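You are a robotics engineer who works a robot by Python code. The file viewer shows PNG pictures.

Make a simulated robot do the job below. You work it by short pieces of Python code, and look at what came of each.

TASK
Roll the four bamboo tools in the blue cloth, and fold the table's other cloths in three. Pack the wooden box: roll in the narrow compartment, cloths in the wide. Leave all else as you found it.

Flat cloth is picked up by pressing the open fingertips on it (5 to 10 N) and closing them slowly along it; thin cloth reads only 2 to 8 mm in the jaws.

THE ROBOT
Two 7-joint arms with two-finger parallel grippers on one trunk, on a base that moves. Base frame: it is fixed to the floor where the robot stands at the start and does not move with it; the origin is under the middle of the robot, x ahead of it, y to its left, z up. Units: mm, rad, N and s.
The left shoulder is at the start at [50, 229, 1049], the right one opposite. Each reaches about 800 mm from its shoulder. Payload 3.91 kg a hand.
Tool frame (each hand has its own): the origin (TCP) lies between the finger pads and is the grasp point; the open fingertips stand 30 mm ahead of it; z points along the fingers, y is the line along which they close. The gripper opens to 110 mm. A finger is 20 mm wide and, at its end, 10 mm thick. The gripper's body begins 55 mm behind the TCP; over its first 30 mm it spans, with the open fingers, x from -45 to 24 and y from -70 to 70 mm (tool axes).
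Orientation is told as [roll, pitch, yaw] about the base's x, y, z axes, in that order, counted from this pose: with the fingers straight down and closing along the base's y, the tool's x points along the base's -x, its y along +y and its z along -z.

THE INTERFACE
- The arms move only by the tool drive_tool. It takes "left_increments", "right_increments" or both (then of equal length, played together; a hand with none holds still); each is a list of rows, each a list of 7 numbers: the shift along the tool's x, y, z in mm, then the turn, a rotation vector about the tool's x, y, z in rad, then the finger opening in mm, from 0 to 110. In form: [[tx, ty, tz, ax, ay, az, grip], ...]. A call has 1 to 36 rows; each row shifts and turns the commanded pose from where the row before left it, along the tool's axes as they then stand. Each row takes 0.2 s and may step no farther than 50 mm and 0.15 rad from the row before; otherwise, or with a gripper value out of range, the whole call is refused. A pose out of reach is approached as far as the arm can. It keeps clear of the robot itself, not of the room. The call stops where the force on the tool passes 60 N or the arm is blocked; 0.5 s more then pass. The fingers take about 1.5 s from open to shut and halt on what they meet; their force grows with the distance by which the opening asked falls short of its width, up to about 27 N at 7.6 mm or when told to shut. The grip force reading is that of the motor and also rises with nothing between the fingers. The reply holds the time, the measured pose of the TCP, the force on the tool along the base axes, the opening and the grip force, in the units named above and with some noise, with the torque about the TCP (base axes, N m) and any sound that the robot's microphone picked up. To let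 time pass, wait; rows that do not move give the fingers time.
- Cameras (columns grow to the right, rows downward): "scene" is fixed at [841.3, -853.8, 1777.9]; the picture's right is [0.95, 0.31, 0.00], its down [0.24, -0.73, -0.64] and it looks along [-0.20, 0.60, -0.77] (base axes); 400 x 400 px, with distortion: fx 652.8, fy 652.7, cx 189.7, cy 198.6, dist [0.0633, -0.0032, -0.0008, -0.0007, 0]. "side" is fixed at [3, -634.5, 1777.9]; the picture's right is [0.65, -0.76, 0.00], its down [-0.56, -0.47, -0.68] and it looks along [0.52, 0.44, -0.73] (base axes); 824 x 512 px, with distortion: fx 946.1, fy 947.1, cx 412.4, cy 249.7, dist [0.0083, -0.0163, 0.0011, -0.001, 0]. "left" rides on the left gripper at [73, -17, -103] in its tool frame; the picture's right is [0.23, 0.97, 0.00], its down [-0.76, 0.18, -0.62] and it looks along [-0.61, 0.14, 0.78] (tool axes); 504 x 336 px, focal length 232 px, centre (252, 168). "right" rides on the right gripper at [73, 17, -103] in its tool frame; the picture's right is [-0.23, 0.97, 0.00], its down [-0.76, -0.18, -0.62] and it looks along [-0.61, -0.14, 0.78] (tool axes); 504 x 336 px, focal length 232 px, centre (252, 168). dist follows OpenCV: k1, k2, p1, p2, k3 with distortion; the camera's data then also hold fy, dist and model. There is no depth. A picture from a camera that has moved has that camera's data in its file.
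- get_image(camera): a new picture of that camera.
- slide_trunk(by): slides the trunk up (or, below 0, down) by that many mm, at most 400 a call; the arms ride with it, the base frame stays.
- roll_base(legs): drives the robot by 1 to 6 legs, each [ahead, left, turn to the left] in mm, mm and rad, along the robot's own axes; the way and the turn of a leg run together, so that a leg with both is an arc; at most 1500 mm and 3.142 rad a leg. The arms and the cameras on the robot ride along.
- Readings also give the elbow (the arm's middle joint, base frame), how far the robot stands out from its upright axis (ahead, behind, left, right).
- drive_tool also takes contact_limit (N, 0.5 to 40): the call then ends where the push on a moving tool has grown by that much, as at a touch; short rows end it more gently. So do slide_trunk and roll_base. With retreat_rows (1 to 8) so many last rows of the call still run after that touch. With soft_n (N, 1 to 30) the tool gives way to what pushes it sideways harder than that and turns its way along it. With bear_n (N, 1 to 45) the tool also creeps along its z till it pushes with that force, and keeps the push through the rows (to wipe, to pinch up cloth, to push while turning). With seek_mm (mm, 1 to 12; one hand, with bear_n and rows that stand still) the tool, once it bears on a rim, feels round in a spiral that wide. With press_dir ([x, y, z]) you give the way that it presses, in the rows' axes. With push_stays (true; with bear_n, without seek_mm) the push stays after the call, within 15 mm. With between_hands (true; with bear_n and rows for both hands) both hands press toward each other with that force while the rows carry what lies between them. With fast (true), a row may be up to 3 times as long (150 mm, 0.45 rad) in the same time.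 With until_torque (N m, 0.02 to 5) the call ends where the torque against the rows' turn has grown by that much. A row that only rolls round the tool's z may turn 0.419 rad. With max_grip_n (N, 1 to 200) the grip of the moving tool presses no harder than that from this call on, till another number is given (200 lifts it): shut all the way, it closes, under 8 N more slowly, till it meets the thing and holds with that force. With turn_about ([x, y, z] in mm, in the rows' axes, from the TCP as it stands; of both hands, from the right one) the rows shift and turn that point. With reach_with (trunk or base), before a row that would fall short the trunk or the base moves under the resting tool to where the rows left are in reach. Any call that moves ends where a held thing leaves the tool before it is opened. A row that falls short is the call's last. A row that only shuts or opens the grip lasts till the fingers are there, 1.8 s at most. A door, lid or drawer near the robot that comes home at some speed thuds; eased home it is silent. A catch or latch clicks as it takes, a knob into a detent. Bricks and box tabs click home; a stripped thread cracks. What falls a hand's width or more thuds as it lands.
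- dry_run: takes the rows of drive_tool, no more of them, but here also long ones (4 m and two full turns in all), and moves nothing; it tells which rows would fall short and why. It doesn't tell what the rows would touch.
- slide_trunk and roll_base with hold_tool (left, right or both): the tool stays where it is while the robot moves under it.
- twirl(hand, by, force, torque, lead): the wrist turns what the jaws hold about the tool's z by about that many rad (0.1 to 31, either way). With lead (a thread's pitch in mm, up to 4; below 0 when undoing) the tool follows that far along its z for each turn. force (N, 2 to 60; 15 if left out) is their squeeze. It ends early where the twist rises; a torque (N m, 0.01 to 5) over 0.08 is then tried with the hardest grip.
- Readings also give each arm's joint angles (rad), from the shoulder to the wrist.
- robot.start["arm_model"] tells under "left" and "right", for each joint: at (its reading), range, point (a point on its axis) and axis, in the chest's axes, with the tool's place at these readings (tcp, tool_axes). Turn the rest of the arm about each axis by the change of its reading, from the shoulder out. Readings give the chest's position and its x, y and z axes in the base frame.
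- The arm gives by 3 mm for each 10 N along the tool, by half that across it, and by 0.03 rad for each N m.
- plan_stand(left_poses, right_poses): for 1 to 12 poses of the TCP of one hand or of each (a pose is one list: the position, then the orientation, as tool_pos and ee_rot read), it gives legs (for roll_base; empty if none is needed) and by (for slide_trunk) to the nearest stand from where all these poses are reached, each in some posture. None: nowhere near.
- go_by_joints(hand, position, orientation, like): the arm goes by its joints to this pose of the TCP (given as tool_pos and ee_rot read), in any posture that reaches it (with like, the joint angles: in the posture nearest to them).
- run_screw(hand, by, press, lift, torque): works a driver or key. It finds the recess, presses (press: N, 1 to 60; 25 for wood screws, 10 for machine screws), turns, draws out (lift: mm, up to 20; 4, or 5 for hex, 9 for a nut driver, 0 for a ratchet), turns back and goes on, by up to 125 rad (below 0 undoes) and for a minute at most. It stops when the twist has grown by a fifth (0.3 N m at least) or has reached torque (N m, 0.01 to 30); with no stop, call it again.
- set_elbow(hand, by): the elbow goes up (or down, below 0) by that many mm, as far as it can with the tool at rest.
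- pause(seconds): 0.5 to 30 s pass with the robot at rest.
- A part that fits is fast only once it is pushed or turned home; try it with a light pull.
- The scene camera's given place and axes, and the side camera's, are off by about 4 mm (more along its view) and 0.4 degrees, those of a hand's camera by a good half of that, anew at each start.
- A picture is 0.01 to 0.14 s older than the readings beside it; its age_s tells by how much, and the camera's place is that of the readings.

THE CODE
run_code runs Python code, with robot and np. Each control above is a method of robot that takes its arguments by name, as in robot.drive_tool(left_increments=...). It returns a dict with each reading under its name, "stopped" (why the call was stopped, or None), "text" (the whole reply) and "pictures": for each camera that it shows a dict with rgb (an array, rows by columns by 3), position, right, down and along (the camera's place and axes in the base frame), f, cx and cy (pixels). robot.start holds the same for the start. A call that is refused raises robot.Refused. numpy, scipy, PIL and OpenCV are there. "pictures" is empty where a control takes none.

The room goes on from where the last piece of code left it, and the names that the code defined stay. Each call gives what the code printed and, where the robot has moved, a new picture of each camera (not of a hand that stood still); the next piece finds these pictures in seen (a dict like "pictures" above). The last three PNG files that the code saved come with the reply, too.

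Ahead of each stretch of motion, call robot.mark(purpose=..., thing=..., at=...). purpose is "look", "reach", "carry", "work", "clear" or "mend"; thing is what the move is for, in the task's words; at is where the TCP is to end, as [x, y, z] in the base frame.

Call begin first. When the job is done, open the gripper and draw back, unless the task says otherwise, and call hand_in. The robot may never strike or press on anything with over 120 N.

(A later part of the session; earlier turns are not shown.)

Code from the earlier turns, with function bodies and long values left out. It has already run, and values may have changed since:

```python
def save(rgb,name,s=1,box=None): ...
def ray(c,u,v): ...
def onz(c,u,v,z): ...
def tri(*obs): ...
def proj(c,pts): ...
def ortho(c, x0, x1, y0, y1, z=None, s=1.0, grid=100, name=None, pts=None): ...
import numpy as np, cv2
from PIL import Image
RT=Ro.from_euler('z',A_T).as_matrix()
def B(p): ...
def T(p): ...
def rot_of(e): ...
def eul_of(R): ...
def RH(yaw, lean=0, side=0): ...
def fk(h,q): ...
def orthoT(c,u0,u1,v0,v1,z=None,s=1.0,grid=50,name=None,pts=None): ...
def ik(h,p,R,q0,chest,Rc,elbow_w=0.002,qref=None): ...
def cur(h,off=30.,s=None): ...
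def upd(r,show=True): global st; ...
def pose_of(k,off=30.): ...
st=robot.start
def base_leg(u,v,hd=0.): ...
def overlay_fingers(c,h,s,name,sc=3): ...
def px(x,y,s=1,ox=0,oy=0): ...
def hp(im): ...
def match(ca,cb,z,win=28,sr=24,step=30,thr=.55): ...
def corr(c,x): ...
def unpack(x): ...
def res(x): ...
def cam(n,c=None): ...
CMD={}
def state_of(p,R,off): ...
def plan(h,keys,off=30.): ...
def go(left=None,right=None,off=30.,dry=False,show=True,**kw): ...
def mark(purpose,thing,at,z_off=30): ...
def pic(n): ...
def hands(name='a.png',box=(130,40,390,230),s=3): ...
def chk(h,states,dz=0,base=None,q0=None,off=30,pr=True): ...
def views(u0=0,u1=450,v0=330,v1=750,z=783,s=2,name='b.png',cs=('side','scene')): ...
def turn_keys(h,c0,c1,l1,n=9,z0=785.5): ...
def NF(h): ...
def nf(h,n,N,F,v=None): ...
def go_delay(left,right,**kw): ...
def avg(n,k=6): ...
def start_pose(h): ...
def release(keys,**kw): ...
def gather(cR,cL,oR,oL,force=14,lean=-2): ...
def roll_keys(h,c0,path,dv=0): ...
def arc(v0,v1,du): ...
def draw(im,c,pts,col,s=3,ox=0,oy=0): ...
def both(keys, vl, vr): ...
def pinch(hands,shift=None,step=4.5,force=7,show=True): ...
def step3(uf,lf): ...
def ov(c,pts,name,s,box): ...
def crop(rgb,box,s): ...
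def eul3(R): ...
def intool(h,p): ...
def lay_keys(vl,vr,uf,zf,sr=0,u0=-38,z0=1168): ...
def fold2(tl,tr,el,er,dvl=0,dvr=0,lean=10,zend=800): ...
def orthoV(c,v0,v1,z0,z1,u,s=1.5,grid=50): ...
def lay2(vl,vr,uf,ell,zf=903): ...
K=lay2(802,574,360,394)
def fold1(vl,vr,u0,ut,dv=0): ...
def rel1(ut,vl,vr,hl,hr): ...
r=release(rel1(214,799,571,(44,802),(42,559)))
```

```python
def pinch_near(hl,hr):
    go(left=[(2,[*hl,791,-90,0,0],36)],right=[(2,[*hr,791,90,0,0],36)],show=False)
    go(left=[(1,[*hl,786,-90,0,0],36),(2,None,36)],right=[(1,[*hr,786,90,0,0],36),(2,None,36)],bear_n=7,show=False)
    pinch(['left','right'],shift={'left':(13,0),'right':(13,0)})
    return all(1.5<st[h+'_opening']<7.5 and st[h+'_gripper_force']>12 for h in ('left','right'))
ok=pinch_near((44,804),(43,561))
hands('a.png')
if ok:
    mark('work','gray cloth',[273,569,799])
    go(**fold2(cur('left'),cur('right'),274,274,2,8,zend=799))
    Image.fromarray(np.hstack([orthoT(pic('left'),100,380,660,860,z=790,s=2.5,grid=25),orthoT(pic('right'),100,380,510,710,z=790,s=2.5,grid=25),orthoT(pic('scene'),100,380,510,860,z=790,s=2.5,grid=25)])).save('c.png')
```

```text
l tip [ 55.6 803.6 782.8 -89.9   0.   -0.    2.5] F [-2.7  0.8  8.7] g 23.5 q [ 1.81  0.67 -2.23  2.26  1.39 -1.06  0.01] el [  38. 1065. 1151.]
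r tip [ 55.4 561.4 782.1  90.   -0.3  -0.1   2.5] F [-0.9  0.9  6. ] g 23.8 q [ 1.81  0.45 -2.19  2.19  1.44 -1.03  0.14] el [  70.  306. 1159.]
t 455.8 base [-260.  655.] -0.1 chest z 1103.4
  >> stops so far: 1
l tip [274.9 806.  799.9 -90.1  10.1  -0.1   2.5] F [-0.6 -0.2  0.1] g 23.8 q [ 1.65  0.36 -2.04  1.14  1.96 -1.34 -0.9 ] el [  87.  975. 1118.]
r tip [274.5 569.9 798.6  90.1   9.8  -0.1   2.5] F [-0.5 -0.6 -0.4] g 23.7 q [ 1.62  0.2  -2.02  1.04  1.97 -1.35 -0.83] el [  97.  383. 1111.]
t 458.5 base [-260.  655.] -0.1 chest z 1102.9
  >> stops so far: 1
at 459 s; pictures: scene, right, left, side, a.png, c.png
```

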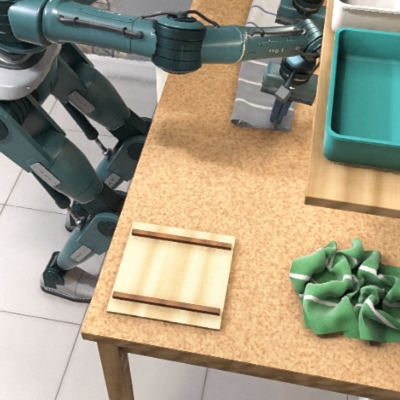

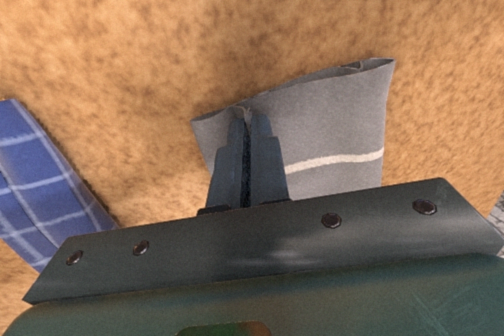

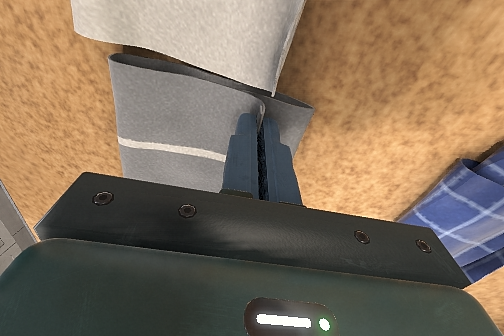

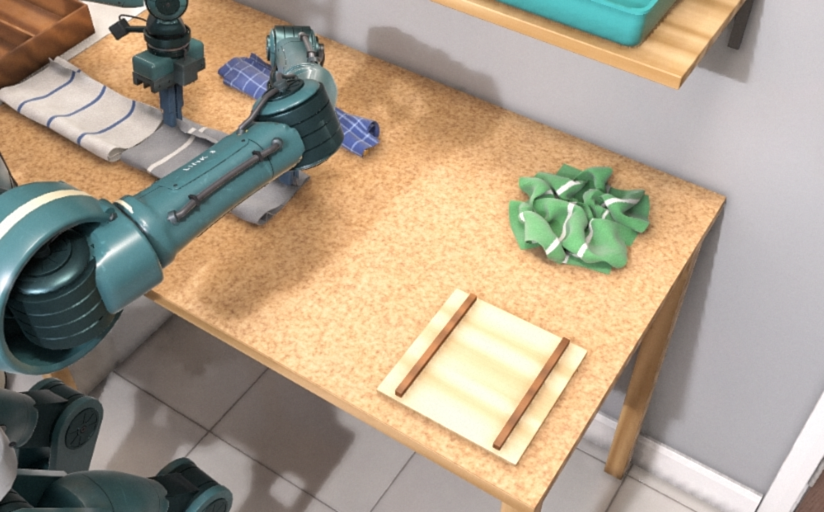

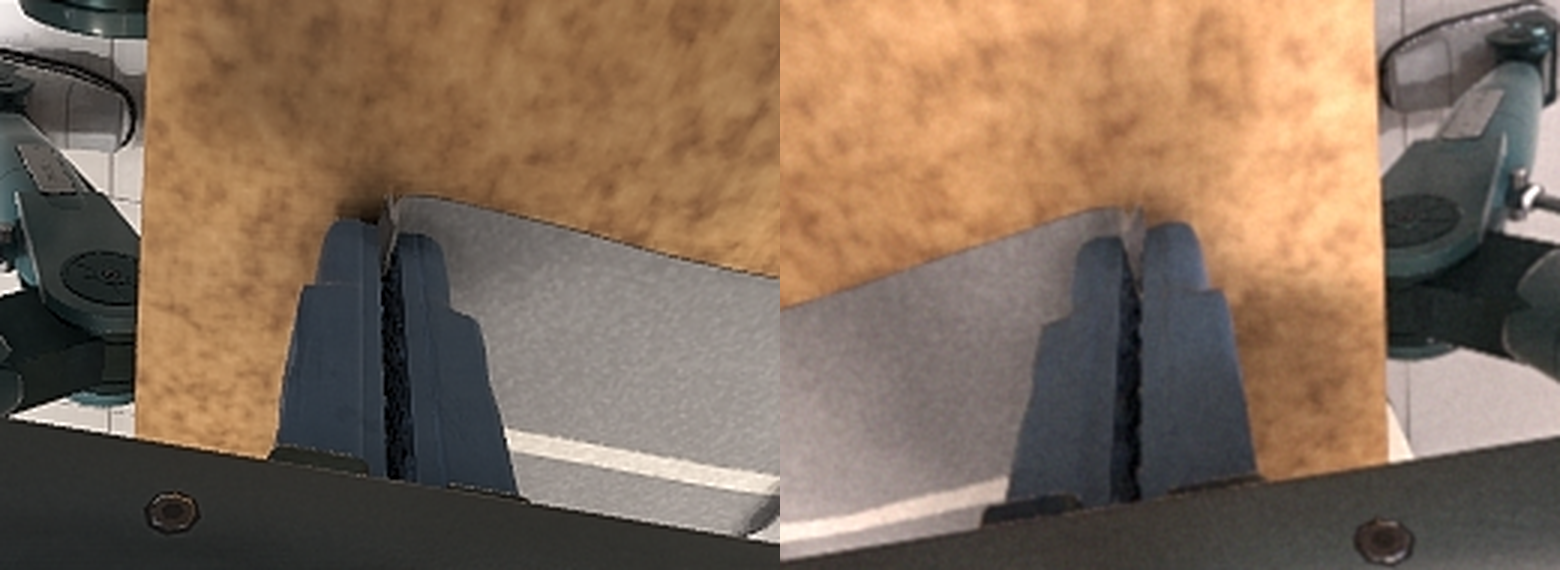

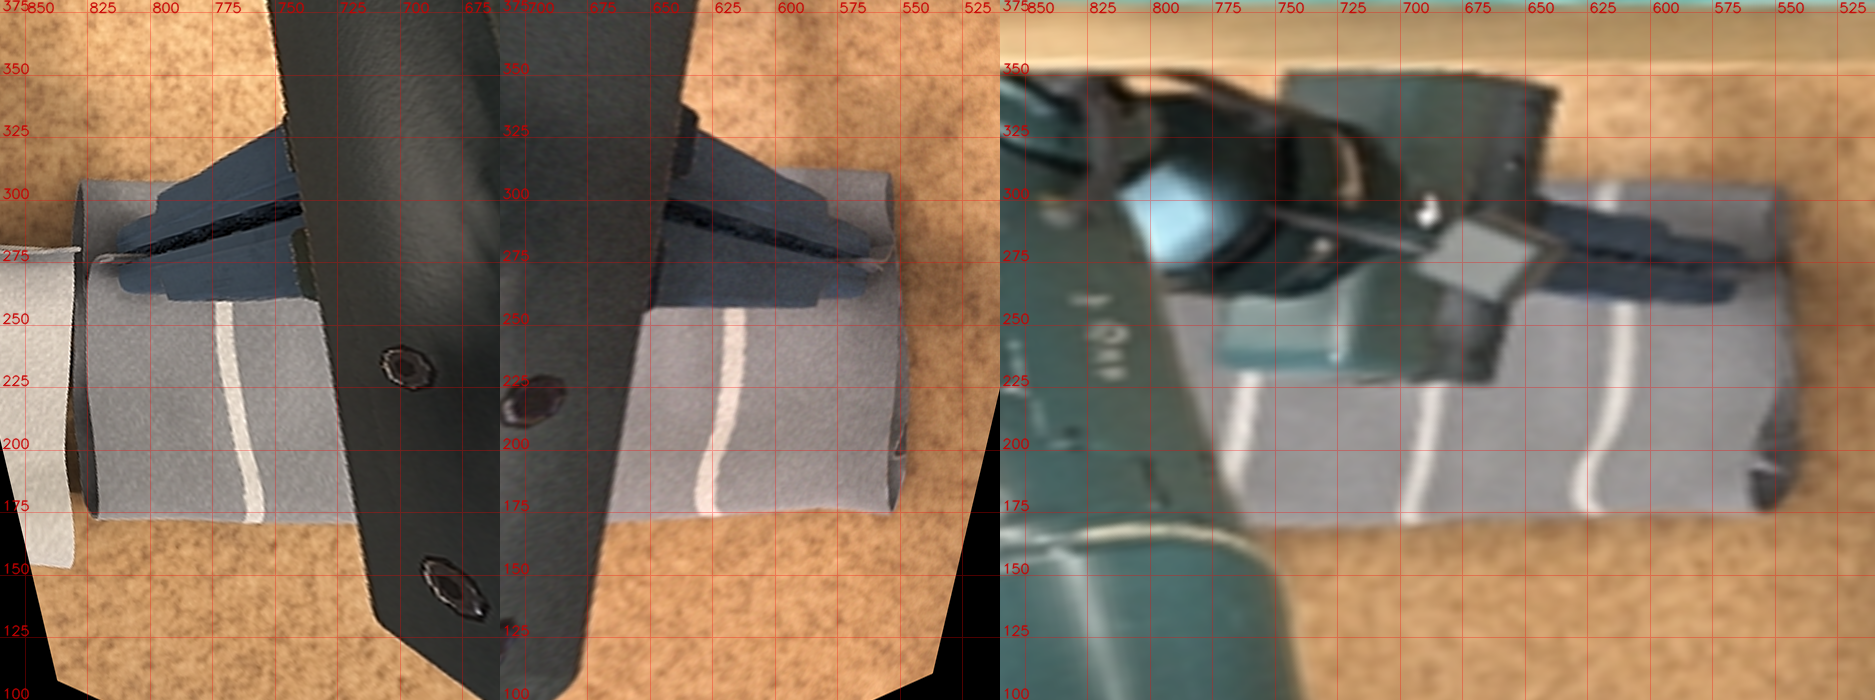

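```python
import inspect
print(cur('left'),cur('right'))
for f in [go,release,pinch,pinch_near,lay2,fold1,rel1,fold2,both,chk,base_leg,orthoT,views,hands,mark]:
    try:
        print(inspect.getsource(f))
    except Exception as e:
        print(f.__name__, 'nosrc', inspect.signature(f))
```

```text
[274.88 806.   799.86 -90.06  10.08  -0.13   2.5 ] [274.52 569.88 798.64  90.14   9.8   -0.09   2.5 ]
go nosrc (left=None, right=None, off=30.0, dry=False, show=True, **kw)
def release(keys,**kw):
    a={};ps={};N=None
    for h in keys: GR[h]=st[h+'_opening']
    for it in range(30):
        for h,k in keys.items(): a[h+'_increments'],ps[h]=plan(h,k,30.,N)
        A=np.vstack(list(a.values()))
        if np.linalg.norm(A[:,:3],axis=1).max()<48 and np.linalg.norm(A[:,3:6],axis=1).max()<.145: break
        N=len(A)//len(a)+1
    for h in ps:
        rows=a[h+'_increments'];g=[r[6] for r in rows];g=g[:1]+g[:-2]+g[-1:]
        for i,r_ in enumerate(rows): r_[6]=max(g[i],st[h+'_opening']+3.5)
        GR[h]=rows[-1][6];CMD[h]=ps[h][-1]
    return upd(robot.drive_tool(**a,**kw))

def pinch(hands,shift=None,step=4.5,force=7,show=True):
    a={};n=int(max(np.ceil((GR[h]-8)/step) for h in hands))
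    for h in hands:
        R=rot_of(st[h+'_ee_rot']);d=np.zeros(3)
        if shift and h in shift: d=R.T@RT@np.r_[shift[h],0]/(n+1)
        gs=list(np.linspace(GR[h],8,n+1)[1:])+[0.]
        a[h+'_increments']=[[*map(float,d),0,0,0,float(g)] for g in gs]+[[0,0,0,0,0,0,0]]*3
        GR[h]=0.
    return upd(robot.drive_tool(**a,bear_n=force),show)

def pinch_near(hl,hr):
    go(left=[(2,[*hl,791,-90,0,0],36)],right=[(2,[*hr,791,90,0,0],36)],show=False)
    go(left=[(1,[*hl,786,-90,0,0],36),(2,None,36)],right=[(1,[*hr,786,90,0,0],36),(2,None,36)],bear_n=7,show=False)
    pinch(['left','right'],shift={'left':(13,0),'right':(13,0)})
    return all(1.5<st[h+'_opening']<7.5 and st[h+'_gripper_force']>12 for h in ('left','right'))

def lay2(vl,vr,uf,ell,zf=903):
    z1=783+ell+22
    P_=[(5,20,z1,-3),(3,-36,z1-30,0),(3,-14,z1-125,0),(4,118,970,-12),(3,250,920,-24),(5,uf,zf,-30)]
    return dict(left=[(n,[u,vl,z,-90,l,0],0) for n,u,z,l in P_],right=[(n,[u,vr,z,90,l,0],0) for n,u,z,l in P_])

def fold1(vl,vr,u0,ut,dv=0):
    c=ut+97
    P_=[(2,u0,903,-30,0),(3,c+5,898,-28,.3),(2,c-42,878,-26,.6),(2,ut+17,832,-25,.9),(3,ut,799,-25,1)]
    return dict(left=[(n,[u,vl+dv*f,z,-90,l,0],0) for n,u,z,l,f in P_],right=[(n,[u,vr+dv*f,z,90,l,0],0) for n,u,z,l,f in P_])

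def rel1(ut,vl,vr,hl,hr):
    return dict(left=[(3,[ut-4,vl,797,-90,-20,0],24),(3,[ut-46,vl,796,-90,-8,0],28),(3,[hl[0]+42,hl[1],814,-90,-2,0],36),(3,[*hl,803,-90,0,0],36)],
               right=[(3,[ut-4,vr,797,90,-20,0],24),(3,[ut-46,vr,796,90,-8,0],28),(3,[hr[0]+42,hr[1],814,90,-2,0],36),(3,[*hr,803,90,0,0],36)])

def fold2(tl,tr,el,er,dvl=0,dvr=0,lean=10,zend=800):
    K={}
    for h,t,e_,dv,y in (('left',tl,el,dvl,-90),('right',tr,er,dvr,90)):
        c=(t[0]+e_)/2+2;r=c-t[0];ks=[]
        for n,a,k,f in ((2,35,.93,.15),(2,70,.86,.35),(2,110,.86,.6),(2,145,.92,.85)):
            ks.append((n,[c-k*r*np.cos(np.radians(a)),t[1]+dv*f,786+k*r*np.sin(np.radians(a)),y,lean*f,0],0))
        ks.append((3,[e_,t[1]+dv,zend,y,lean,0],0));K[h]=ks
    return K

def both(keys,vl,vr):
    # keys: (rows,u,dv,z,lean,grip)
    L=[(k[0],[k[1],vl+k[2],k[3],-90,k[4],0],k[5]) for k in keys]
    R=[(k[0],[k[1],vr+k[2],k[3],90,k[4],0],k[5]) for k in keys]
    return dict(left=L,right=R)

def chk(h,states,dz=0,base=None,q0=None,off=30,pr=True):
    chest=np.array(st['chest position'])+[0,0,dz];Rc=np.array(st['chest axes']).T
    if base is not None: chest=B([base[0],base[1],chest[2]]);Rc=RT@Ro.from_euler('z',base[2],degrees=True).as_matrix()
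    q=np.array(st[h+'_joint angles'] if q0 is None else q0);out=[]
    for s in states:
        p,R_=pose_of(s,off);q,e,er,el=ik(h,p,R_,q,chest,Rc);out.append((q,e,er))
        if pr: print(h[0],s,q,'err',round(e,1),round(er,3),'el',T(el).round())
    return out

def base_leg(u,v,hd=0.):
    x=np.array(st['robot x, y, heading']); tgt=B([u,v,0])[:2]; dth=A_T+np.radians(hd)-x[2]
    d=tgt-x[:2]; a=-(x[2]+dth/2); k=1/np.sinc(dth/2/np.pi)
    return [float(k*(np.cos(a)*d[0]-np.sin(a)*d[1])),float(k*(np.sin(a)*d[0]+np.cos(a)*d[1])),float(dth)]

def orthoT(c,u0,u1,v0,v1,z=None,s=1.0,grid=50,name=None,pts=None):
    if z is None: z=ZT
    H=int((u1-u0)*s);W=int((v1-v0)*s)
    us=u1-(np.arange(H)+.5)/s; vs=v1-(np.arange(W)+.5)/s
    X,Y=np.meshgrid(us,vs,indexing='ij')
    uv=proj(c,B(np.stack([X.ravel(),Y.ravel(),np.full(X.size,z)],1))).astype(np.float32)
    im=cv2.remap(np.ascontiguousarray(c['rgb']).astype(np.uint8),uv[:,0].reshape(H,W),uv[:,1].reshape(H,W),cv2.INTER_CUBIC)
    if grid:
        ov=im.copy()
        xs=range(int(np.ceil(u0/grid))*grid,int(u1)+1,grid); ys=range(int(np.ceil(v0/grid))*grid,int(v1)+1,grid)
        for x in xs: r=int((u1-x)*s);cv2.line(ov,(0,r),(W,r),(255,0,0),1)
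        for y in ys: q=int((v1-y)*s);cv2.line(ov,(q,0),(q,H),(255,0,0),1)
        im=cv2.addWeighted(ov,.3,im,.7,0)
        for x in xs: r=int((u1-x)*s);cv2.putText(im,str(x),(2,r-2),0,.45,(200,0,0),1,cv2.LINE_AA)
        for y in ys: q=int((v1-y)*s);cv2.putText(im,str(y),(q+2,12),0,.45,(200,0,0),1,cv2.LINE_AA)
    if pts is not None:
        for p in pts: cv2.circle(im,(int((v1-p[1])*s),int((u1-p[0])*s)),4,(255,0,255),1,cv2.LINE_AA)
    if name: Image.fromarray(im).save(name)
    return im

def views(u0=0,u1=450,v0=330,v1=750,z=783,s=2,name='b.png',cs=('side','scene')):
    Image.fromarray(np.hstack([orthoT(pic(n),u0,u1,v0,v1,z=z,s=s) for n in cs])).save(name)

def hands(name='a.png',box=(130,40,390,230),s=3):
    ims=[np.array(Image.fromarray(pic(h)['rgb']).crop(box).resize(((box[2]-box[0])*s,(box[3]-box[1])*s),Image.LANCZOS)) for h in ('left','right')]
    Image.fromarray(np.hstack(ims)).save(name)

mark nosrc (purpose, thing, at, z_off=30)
at 459 s; pictures: none, as the robot has not moved
```

```python
mark('clear','gray cloth',[335,806,835])
K={}
for h,(u,v,y) in dict(left=(275,806,-90),right=(274.5,570,90)).items():
    K[h]=[(3,[u+4,v,798,y,8,0],24),(3,[u+40,v,799,y,2,0],24),(3,[u+56,v,840,y,0,0],34),(2,[u+40,v,885,y,-6,0],36)]
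r=release(K)
print(cur('left'),cur('right'))
views(100,620,0,900,z=786,s=1)
```

```text
l tip [313.8 805.3 885.4 -90.1  -5.9   0.   34.2] F [-0.6 -0.   0. ] g 0.0 q [ 1.85  0.44 -2.03  1.32  1.83 -1.24 -0.77] el [  71.  998. 1174.]
r tip [314.3 569.4 885.3  90.1  -5.9  -0.1  37. ] F [-0.5  0.4 -0.6] g 0.1 q [ 1.82  0.27 -2.    1.22  1.85 -1.26 -0.7 ] el [  85.  361. 1170.]
t 461.6 base [-260.  655.] -0.1 chest z 1103.2
  >> stops so far: 1
[313.79 805.29 885.36 -90.08  -5.9    0.01  34.2 ] [314.31 569.42 885.26  90.11  -5.9   -0.13  37.  ]
at 462 s; pictures: scene, right, left, side, b.png
```

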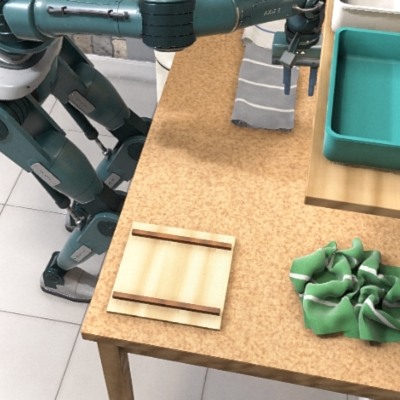

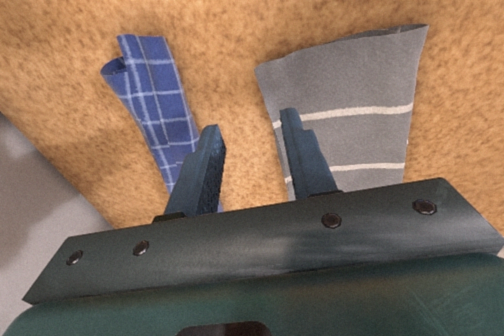

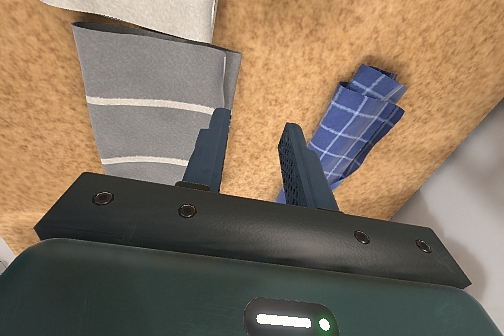

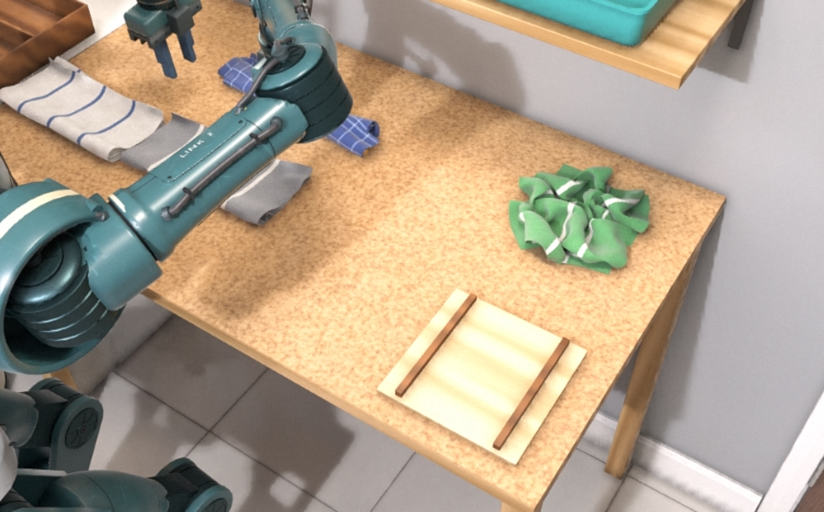

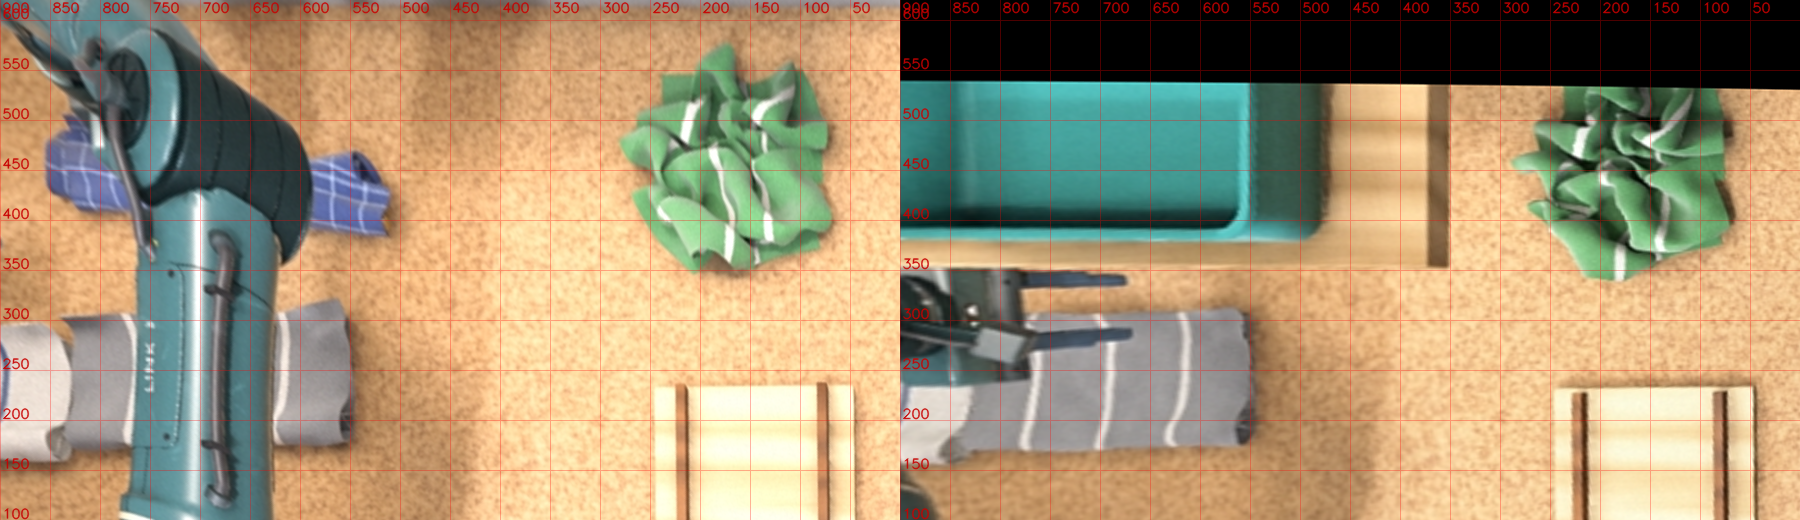

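```python
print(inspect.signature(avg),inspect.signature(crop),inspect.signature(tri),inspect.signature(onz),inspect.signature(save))
cs=avg('side',8); cc=avg('scene',8)
def zoom(c,box,s):
    im=Image.fromarray(np.clip(c['rgb'],0,255).astype(np.uint8)).crop(box).resize(((box[2]-box[0])*s,(box[3]-box[1])*s),Image.LANCZOS)
    im=np.array(im)
    for x in range((box[0]//10+1)*10,box[2],10):
        cv2.line(im,(int((x-box[0]+.5)*s),0),(int((x-box[0]+.5)*s),8),(255,0,0),1);cv2.putText(im,str(x),(int((x-box[0])*s)-10,20),0,.4,(200,0,0),1,cv2.LINE_AA)
    for y in range((box[1]//10+1)*10,box[3],10):
        cv2.line(im,(0,int((y-box[1]+.5)*s)),(8,int((y-box[1]+.5)*s)),(255,0,0),1);cv2.putText(im,str(y),(10,int((y-box[1]+.5)*s)+4),0,.4,(200,0,0),1,cv2.LINE_AA)
    return im
Image.fromarray(zoom(cs,(495,150,665,290),7)).save('a.png')
Image.fromarray(zoom(cc,(275,225,400,355),8)).save('b.png')
```

```text
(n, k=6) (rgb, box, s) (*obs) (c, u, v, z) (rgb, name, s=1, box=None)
at 462 s; pictures: a.png, b.png
```

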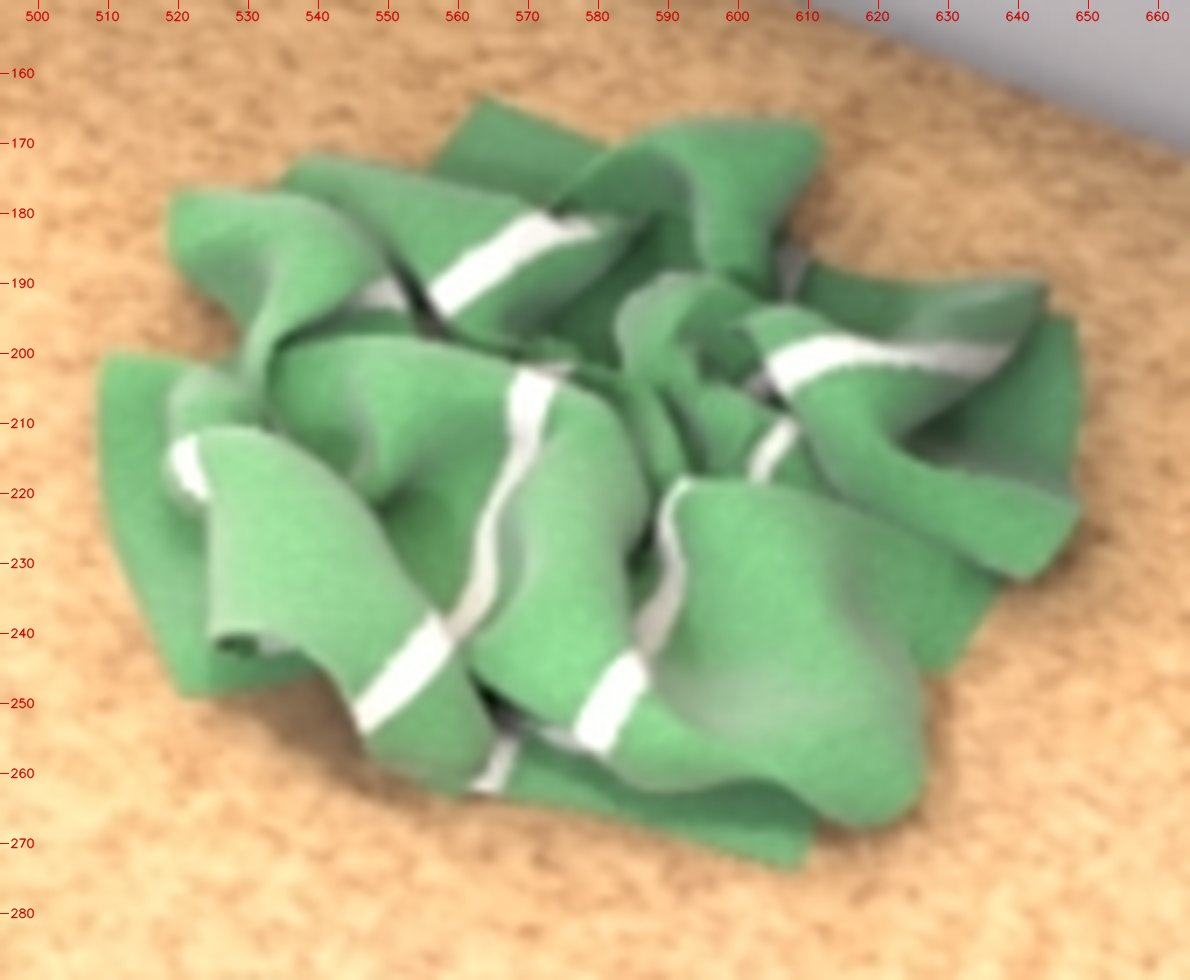

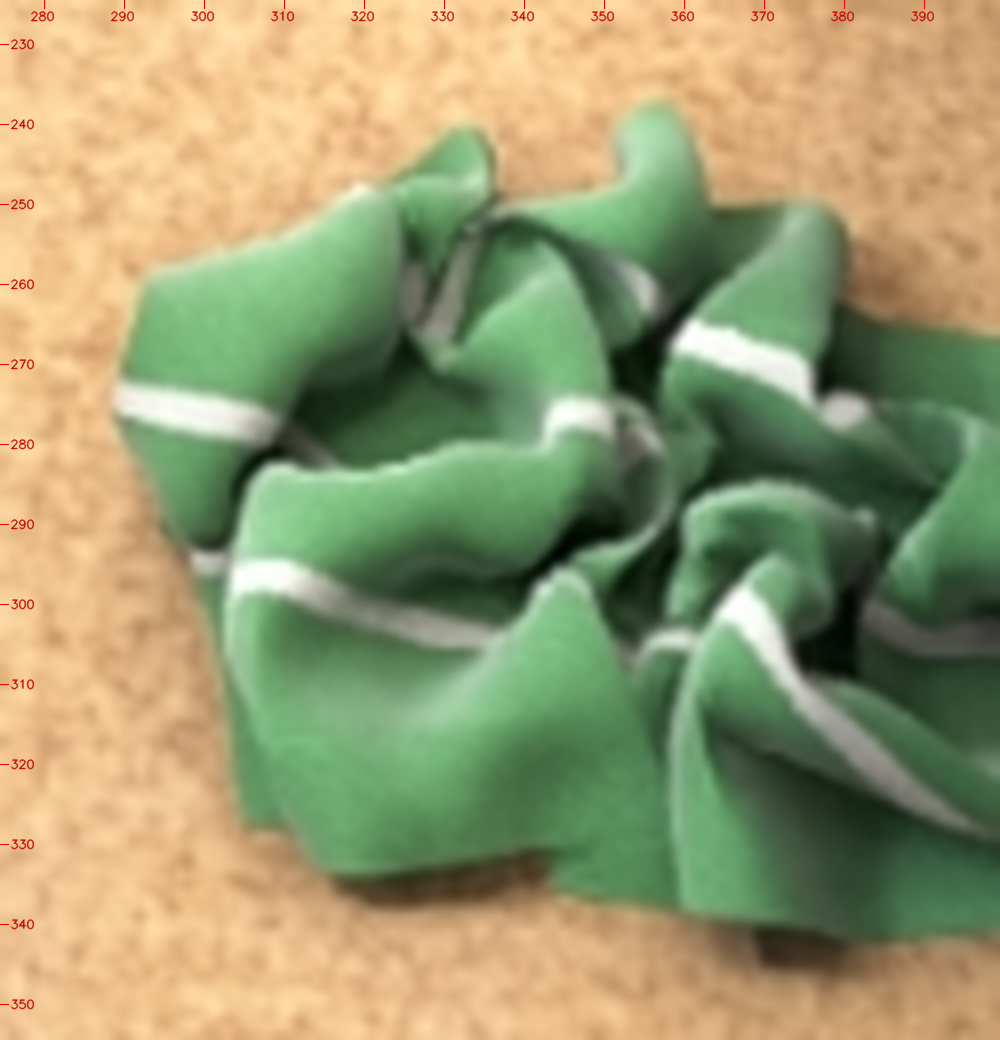

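```python
def T3(*obs):
    p,e=tri(*obs); return T(p).round(1),np.round(e,1)
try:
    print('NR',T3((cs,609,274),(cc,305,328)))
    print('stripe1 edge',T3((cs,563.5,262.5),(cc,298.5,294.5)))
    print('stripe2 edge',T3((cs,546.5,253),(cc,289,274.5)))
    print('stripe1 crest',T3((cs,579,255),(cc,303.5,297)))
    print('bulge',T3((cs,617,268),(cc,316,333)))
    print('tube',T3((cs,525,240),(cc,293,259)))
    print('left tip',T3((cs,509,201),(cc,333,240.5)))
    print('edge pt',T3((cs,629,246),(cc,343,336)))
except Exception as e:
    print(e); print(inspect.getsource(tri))
for n,p in dict(NL=(522,249),L1=(509,220),L2=(509,201),NR=(609,274),FL=(564,163),FR=(648,195)).items(): print(n,T(onz(cs,*p,781)).round())
Image.fromarray(np.hstack([orthoT(c,320,600,50,310,z=782,s=3,grid=20) for c in (cs,cc)])).save('b.png')
```

```text
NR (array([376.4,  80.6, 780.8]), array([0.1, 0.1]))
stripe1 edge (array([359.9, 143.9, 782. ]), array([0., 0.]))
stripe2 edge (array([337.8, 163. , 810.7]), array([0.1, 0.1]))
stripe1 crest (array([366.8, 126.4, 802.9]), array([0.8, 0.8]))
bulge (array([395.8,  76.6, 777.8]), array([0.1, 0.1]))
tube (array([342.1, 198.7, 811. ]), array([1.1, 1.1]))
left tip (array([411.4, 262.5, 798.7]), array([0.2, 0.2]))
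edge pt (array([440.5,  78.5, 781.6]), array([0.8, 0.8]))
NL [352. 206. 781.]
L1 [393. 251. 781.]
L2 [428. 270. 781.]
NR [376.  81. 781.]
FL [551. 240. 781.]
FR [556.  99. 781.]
at 462 s; pictures: b.png
```

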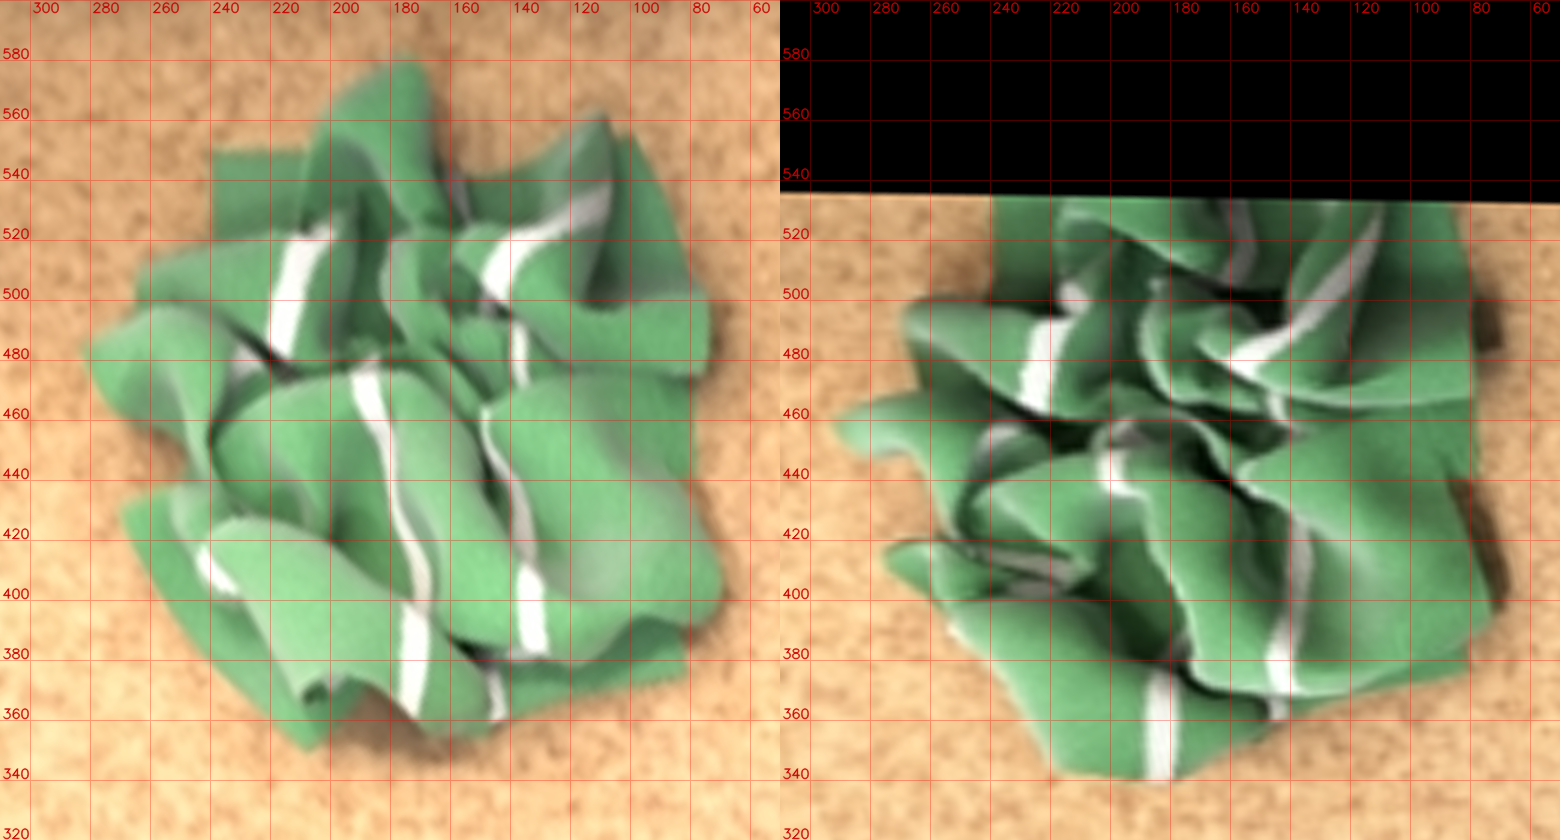

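```python
print(st['chest position'],[k for k in st.keys()])
for b in [(-225,165,0),(-240,165,0)]:
    print(b)
    chk('right',[[345,95,830,90,-4,0],[385,97,783,90,0,0],[385,97,783,90,0,-10],[330,70,783,90,0,0]],base=b)
    chk('left',[[330,260,830,-90,-4,0],[372,222,783,-45,0,0],[372,222,783,-90,0,10],[320,260,783,-90,0,0]],base=b)
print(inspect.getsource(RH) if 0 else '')
for y in (-45,-90,-135): print(y,(RT.T@RH(y,0,0)).round(2).T, RH(y,0,0).round(2).T)
```

```text
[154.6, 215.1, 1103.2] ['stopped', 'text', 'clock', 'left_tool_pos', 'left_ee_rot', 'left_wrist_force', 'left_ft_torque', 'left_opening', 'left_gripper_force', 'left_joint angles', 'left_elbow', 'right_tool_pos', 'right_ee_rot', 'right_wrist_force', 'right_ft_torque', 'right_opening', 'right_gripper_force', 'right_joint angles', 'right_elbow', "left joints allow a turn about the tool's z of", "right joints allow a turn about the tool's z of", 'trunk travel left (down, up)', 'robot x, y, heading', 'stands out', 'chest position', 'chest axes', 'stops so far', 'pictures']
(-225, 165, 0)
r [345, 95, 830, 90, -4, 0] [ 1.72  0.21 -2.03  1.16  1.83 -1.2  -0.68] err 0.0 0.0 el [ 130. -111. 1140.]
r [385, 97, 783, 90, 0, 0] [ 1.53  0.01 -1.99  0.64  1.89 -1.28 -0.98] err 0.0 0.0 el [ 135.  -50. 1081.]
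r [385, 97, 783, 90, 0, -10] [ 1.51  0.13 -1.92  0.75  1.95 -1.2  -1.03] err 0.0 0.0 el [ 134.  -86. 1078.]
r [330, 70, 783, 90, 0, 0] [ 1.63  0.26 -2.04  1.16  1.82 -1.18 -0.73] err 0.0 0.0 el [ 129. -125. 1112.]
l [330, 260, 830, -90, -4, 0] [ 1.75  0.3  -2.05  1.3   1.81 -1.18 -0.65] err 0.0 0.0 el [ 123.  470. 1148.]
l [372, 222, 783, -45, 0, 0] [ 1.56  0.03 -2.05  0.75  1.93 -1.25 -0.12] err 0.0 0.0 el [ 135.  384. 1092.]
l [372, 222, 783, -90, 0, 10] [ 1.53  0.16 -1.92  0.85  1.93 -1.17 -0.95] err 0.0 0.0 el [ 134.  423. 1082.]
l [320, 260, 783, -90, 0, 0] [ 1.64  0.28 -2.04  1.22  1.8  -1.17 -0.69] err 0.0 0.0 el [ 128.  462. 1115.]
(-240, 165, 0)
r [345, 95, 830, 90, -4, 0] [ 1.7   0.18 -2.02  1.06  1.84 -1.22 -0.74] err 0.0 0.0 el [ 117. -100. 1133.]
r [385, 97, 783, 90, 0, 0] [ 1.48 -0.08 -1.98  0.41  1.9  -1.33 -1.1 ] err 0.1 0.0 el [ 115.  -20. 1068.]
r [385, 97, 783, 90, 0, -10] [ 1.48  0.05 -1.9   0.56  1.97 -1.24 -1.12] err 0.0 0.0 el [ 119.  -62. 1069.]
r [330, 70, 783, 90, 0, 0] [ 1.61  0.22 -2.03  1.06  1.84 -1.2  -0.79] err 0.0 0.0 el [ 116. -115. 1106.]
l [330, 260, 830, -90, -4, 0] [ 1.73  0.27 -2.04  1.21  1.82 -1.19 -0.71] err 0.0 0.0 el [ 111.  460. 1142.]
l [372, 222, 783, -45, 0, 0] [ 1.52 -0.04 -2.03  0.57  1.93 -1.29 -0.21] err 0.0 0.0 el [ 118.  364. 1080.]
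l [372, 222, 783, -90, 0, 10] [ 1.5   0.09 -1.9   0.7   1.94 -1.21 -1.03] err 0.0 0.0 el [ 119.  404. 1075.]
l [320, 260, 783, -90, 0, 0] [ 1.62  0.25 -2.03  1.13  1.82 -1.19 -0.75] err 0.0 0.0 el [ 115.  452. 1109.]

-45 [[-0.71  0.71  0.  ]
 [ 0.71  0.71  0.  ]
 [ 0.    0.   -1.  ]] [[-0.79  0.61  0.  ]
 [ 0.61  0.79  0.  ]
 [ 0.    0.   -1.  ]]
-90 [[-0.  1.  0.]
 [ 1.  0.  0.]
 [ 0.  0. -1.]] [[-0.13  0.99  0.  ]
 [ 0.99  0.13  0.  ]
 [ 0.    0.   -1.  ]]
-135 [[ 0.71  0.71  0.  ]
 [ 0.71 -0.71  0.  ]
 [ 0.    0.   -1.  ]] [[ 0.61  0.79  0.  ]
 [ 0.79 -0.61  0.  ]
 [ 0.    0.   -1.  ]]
at 462 s; pictures: none, as the robot has not moved
```

```python
mark('reach','green cloth',[335,85,850])
go(left=[(3,[300,775,852,-90,-4,0],36)],right=[(3,[305,572,852,90,-4,0],36)],show=False)
upd(robot.roll_base(legs=[base_leg(-225,160,0)]));CMD.clear()
hands('a.png',box=(110,0,400,230),s=3)
```

```text
STOPPED: stopped in leg 1: the robot was blocked (the scanner: something stands in the base's way); the commanded pose is now the measured one
l tip [331.4 332.2 851.8 -89.9  -4.1   0.1  34.2] F [-0.7  0.3 -0.4] g 0.0 q [ 1.78  0.37 -2.03  1.32  1.82 -1.22 -0.7 ] el [ 111.  536. 1157.]
r tip [336.2 129.5 851.8  90.2  -4.1   0.2  37. ] F [-0.4  0.2 -0.7] g 0.1 q [ 1.76  0.26 -2.01  1.22  1.83 -1.24 -0.68] el [ 121.  -79. 1152.]
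t 471.1 base [-232.  212.] -0.0 chest z 1103.1
  >> stops so far: 2
  >> stopped in leg 1: the robot was blocked (the scanner: something stands in the base's way); the commanded pose is now the measured one
at 471 s; pictures: scene, right, left, side, a.png
```

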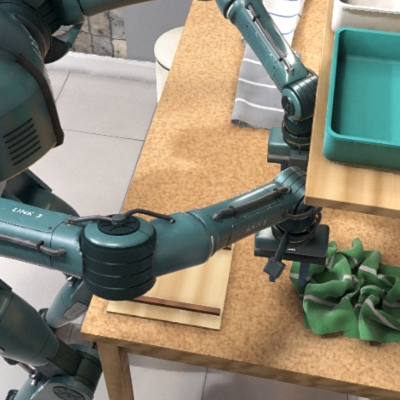

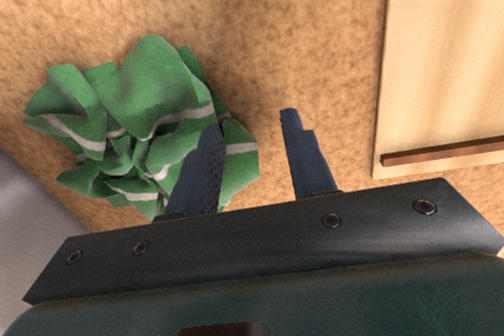

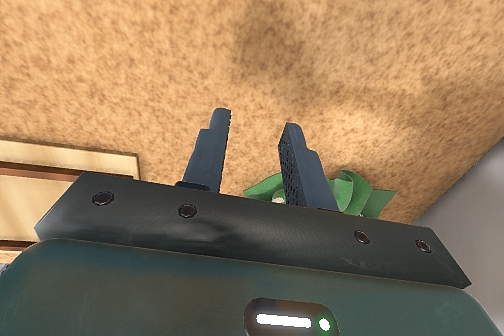

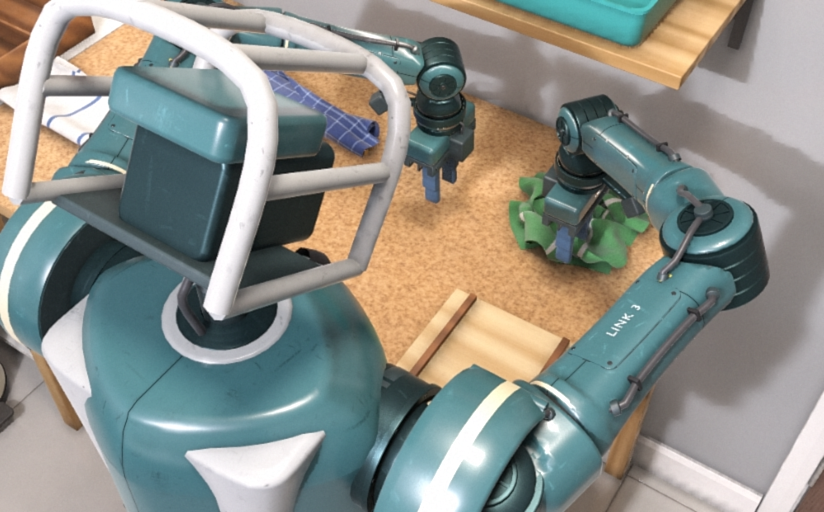

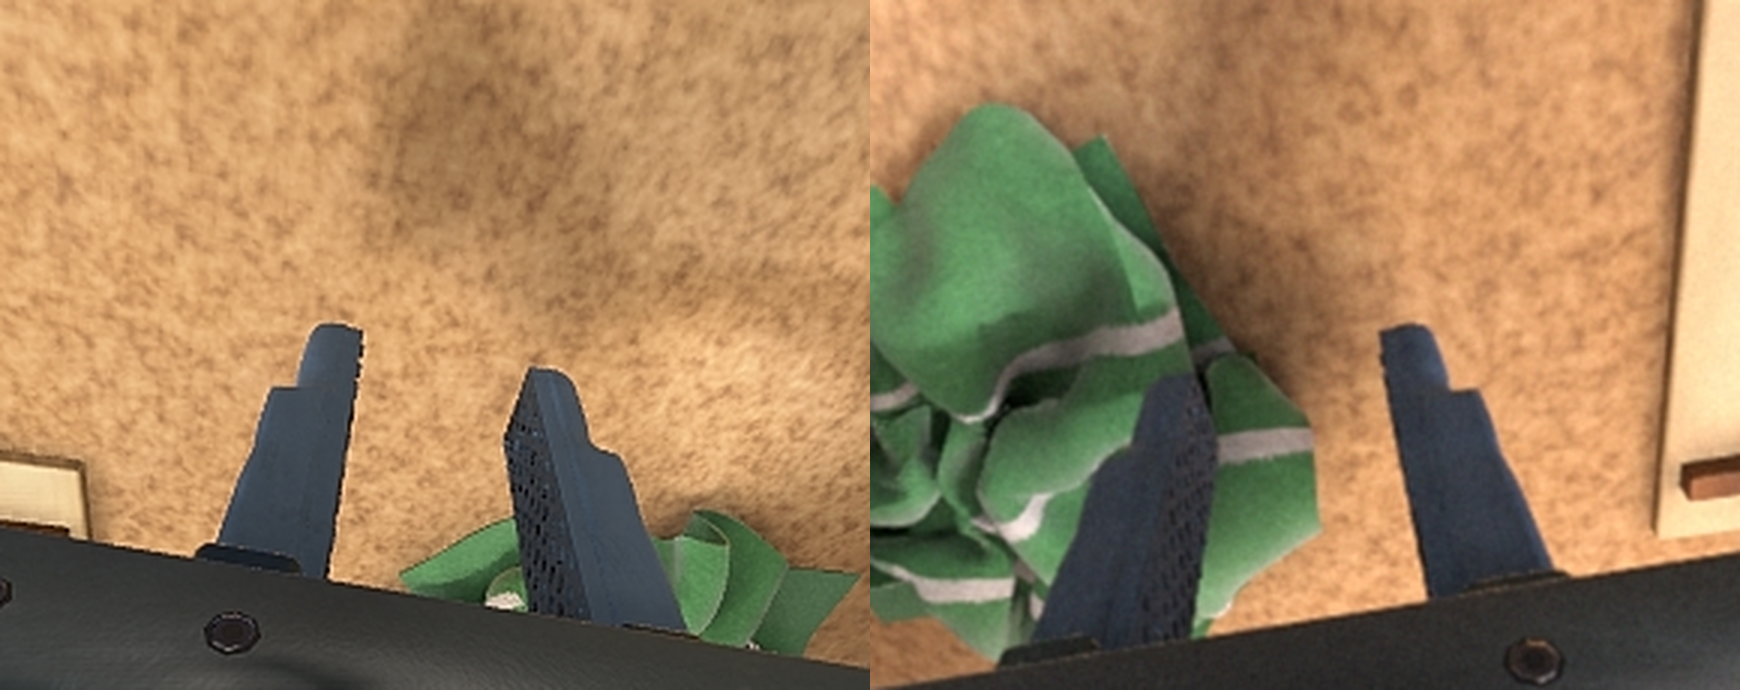

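```python
print(st['stands out'])
cr=avg('right',6);cl=avg('left',6)
Image.fromarray(np.hstack([orthoT(c,320,480,50,290,z=782,s=3.5,grid=20) for c in (cl,cr)])).save('b.png')
Image.fromarray(zoom(cr,(110,20,280,200),6)).save('a.png')
Image.fromarray(zoom(cl,(230,150,400,230),7)).save('c.png')
```

```text
[610.0, 300.0, 400.0, 370.0]
at 471 s; pictures: b.png, a.png, c.png
```

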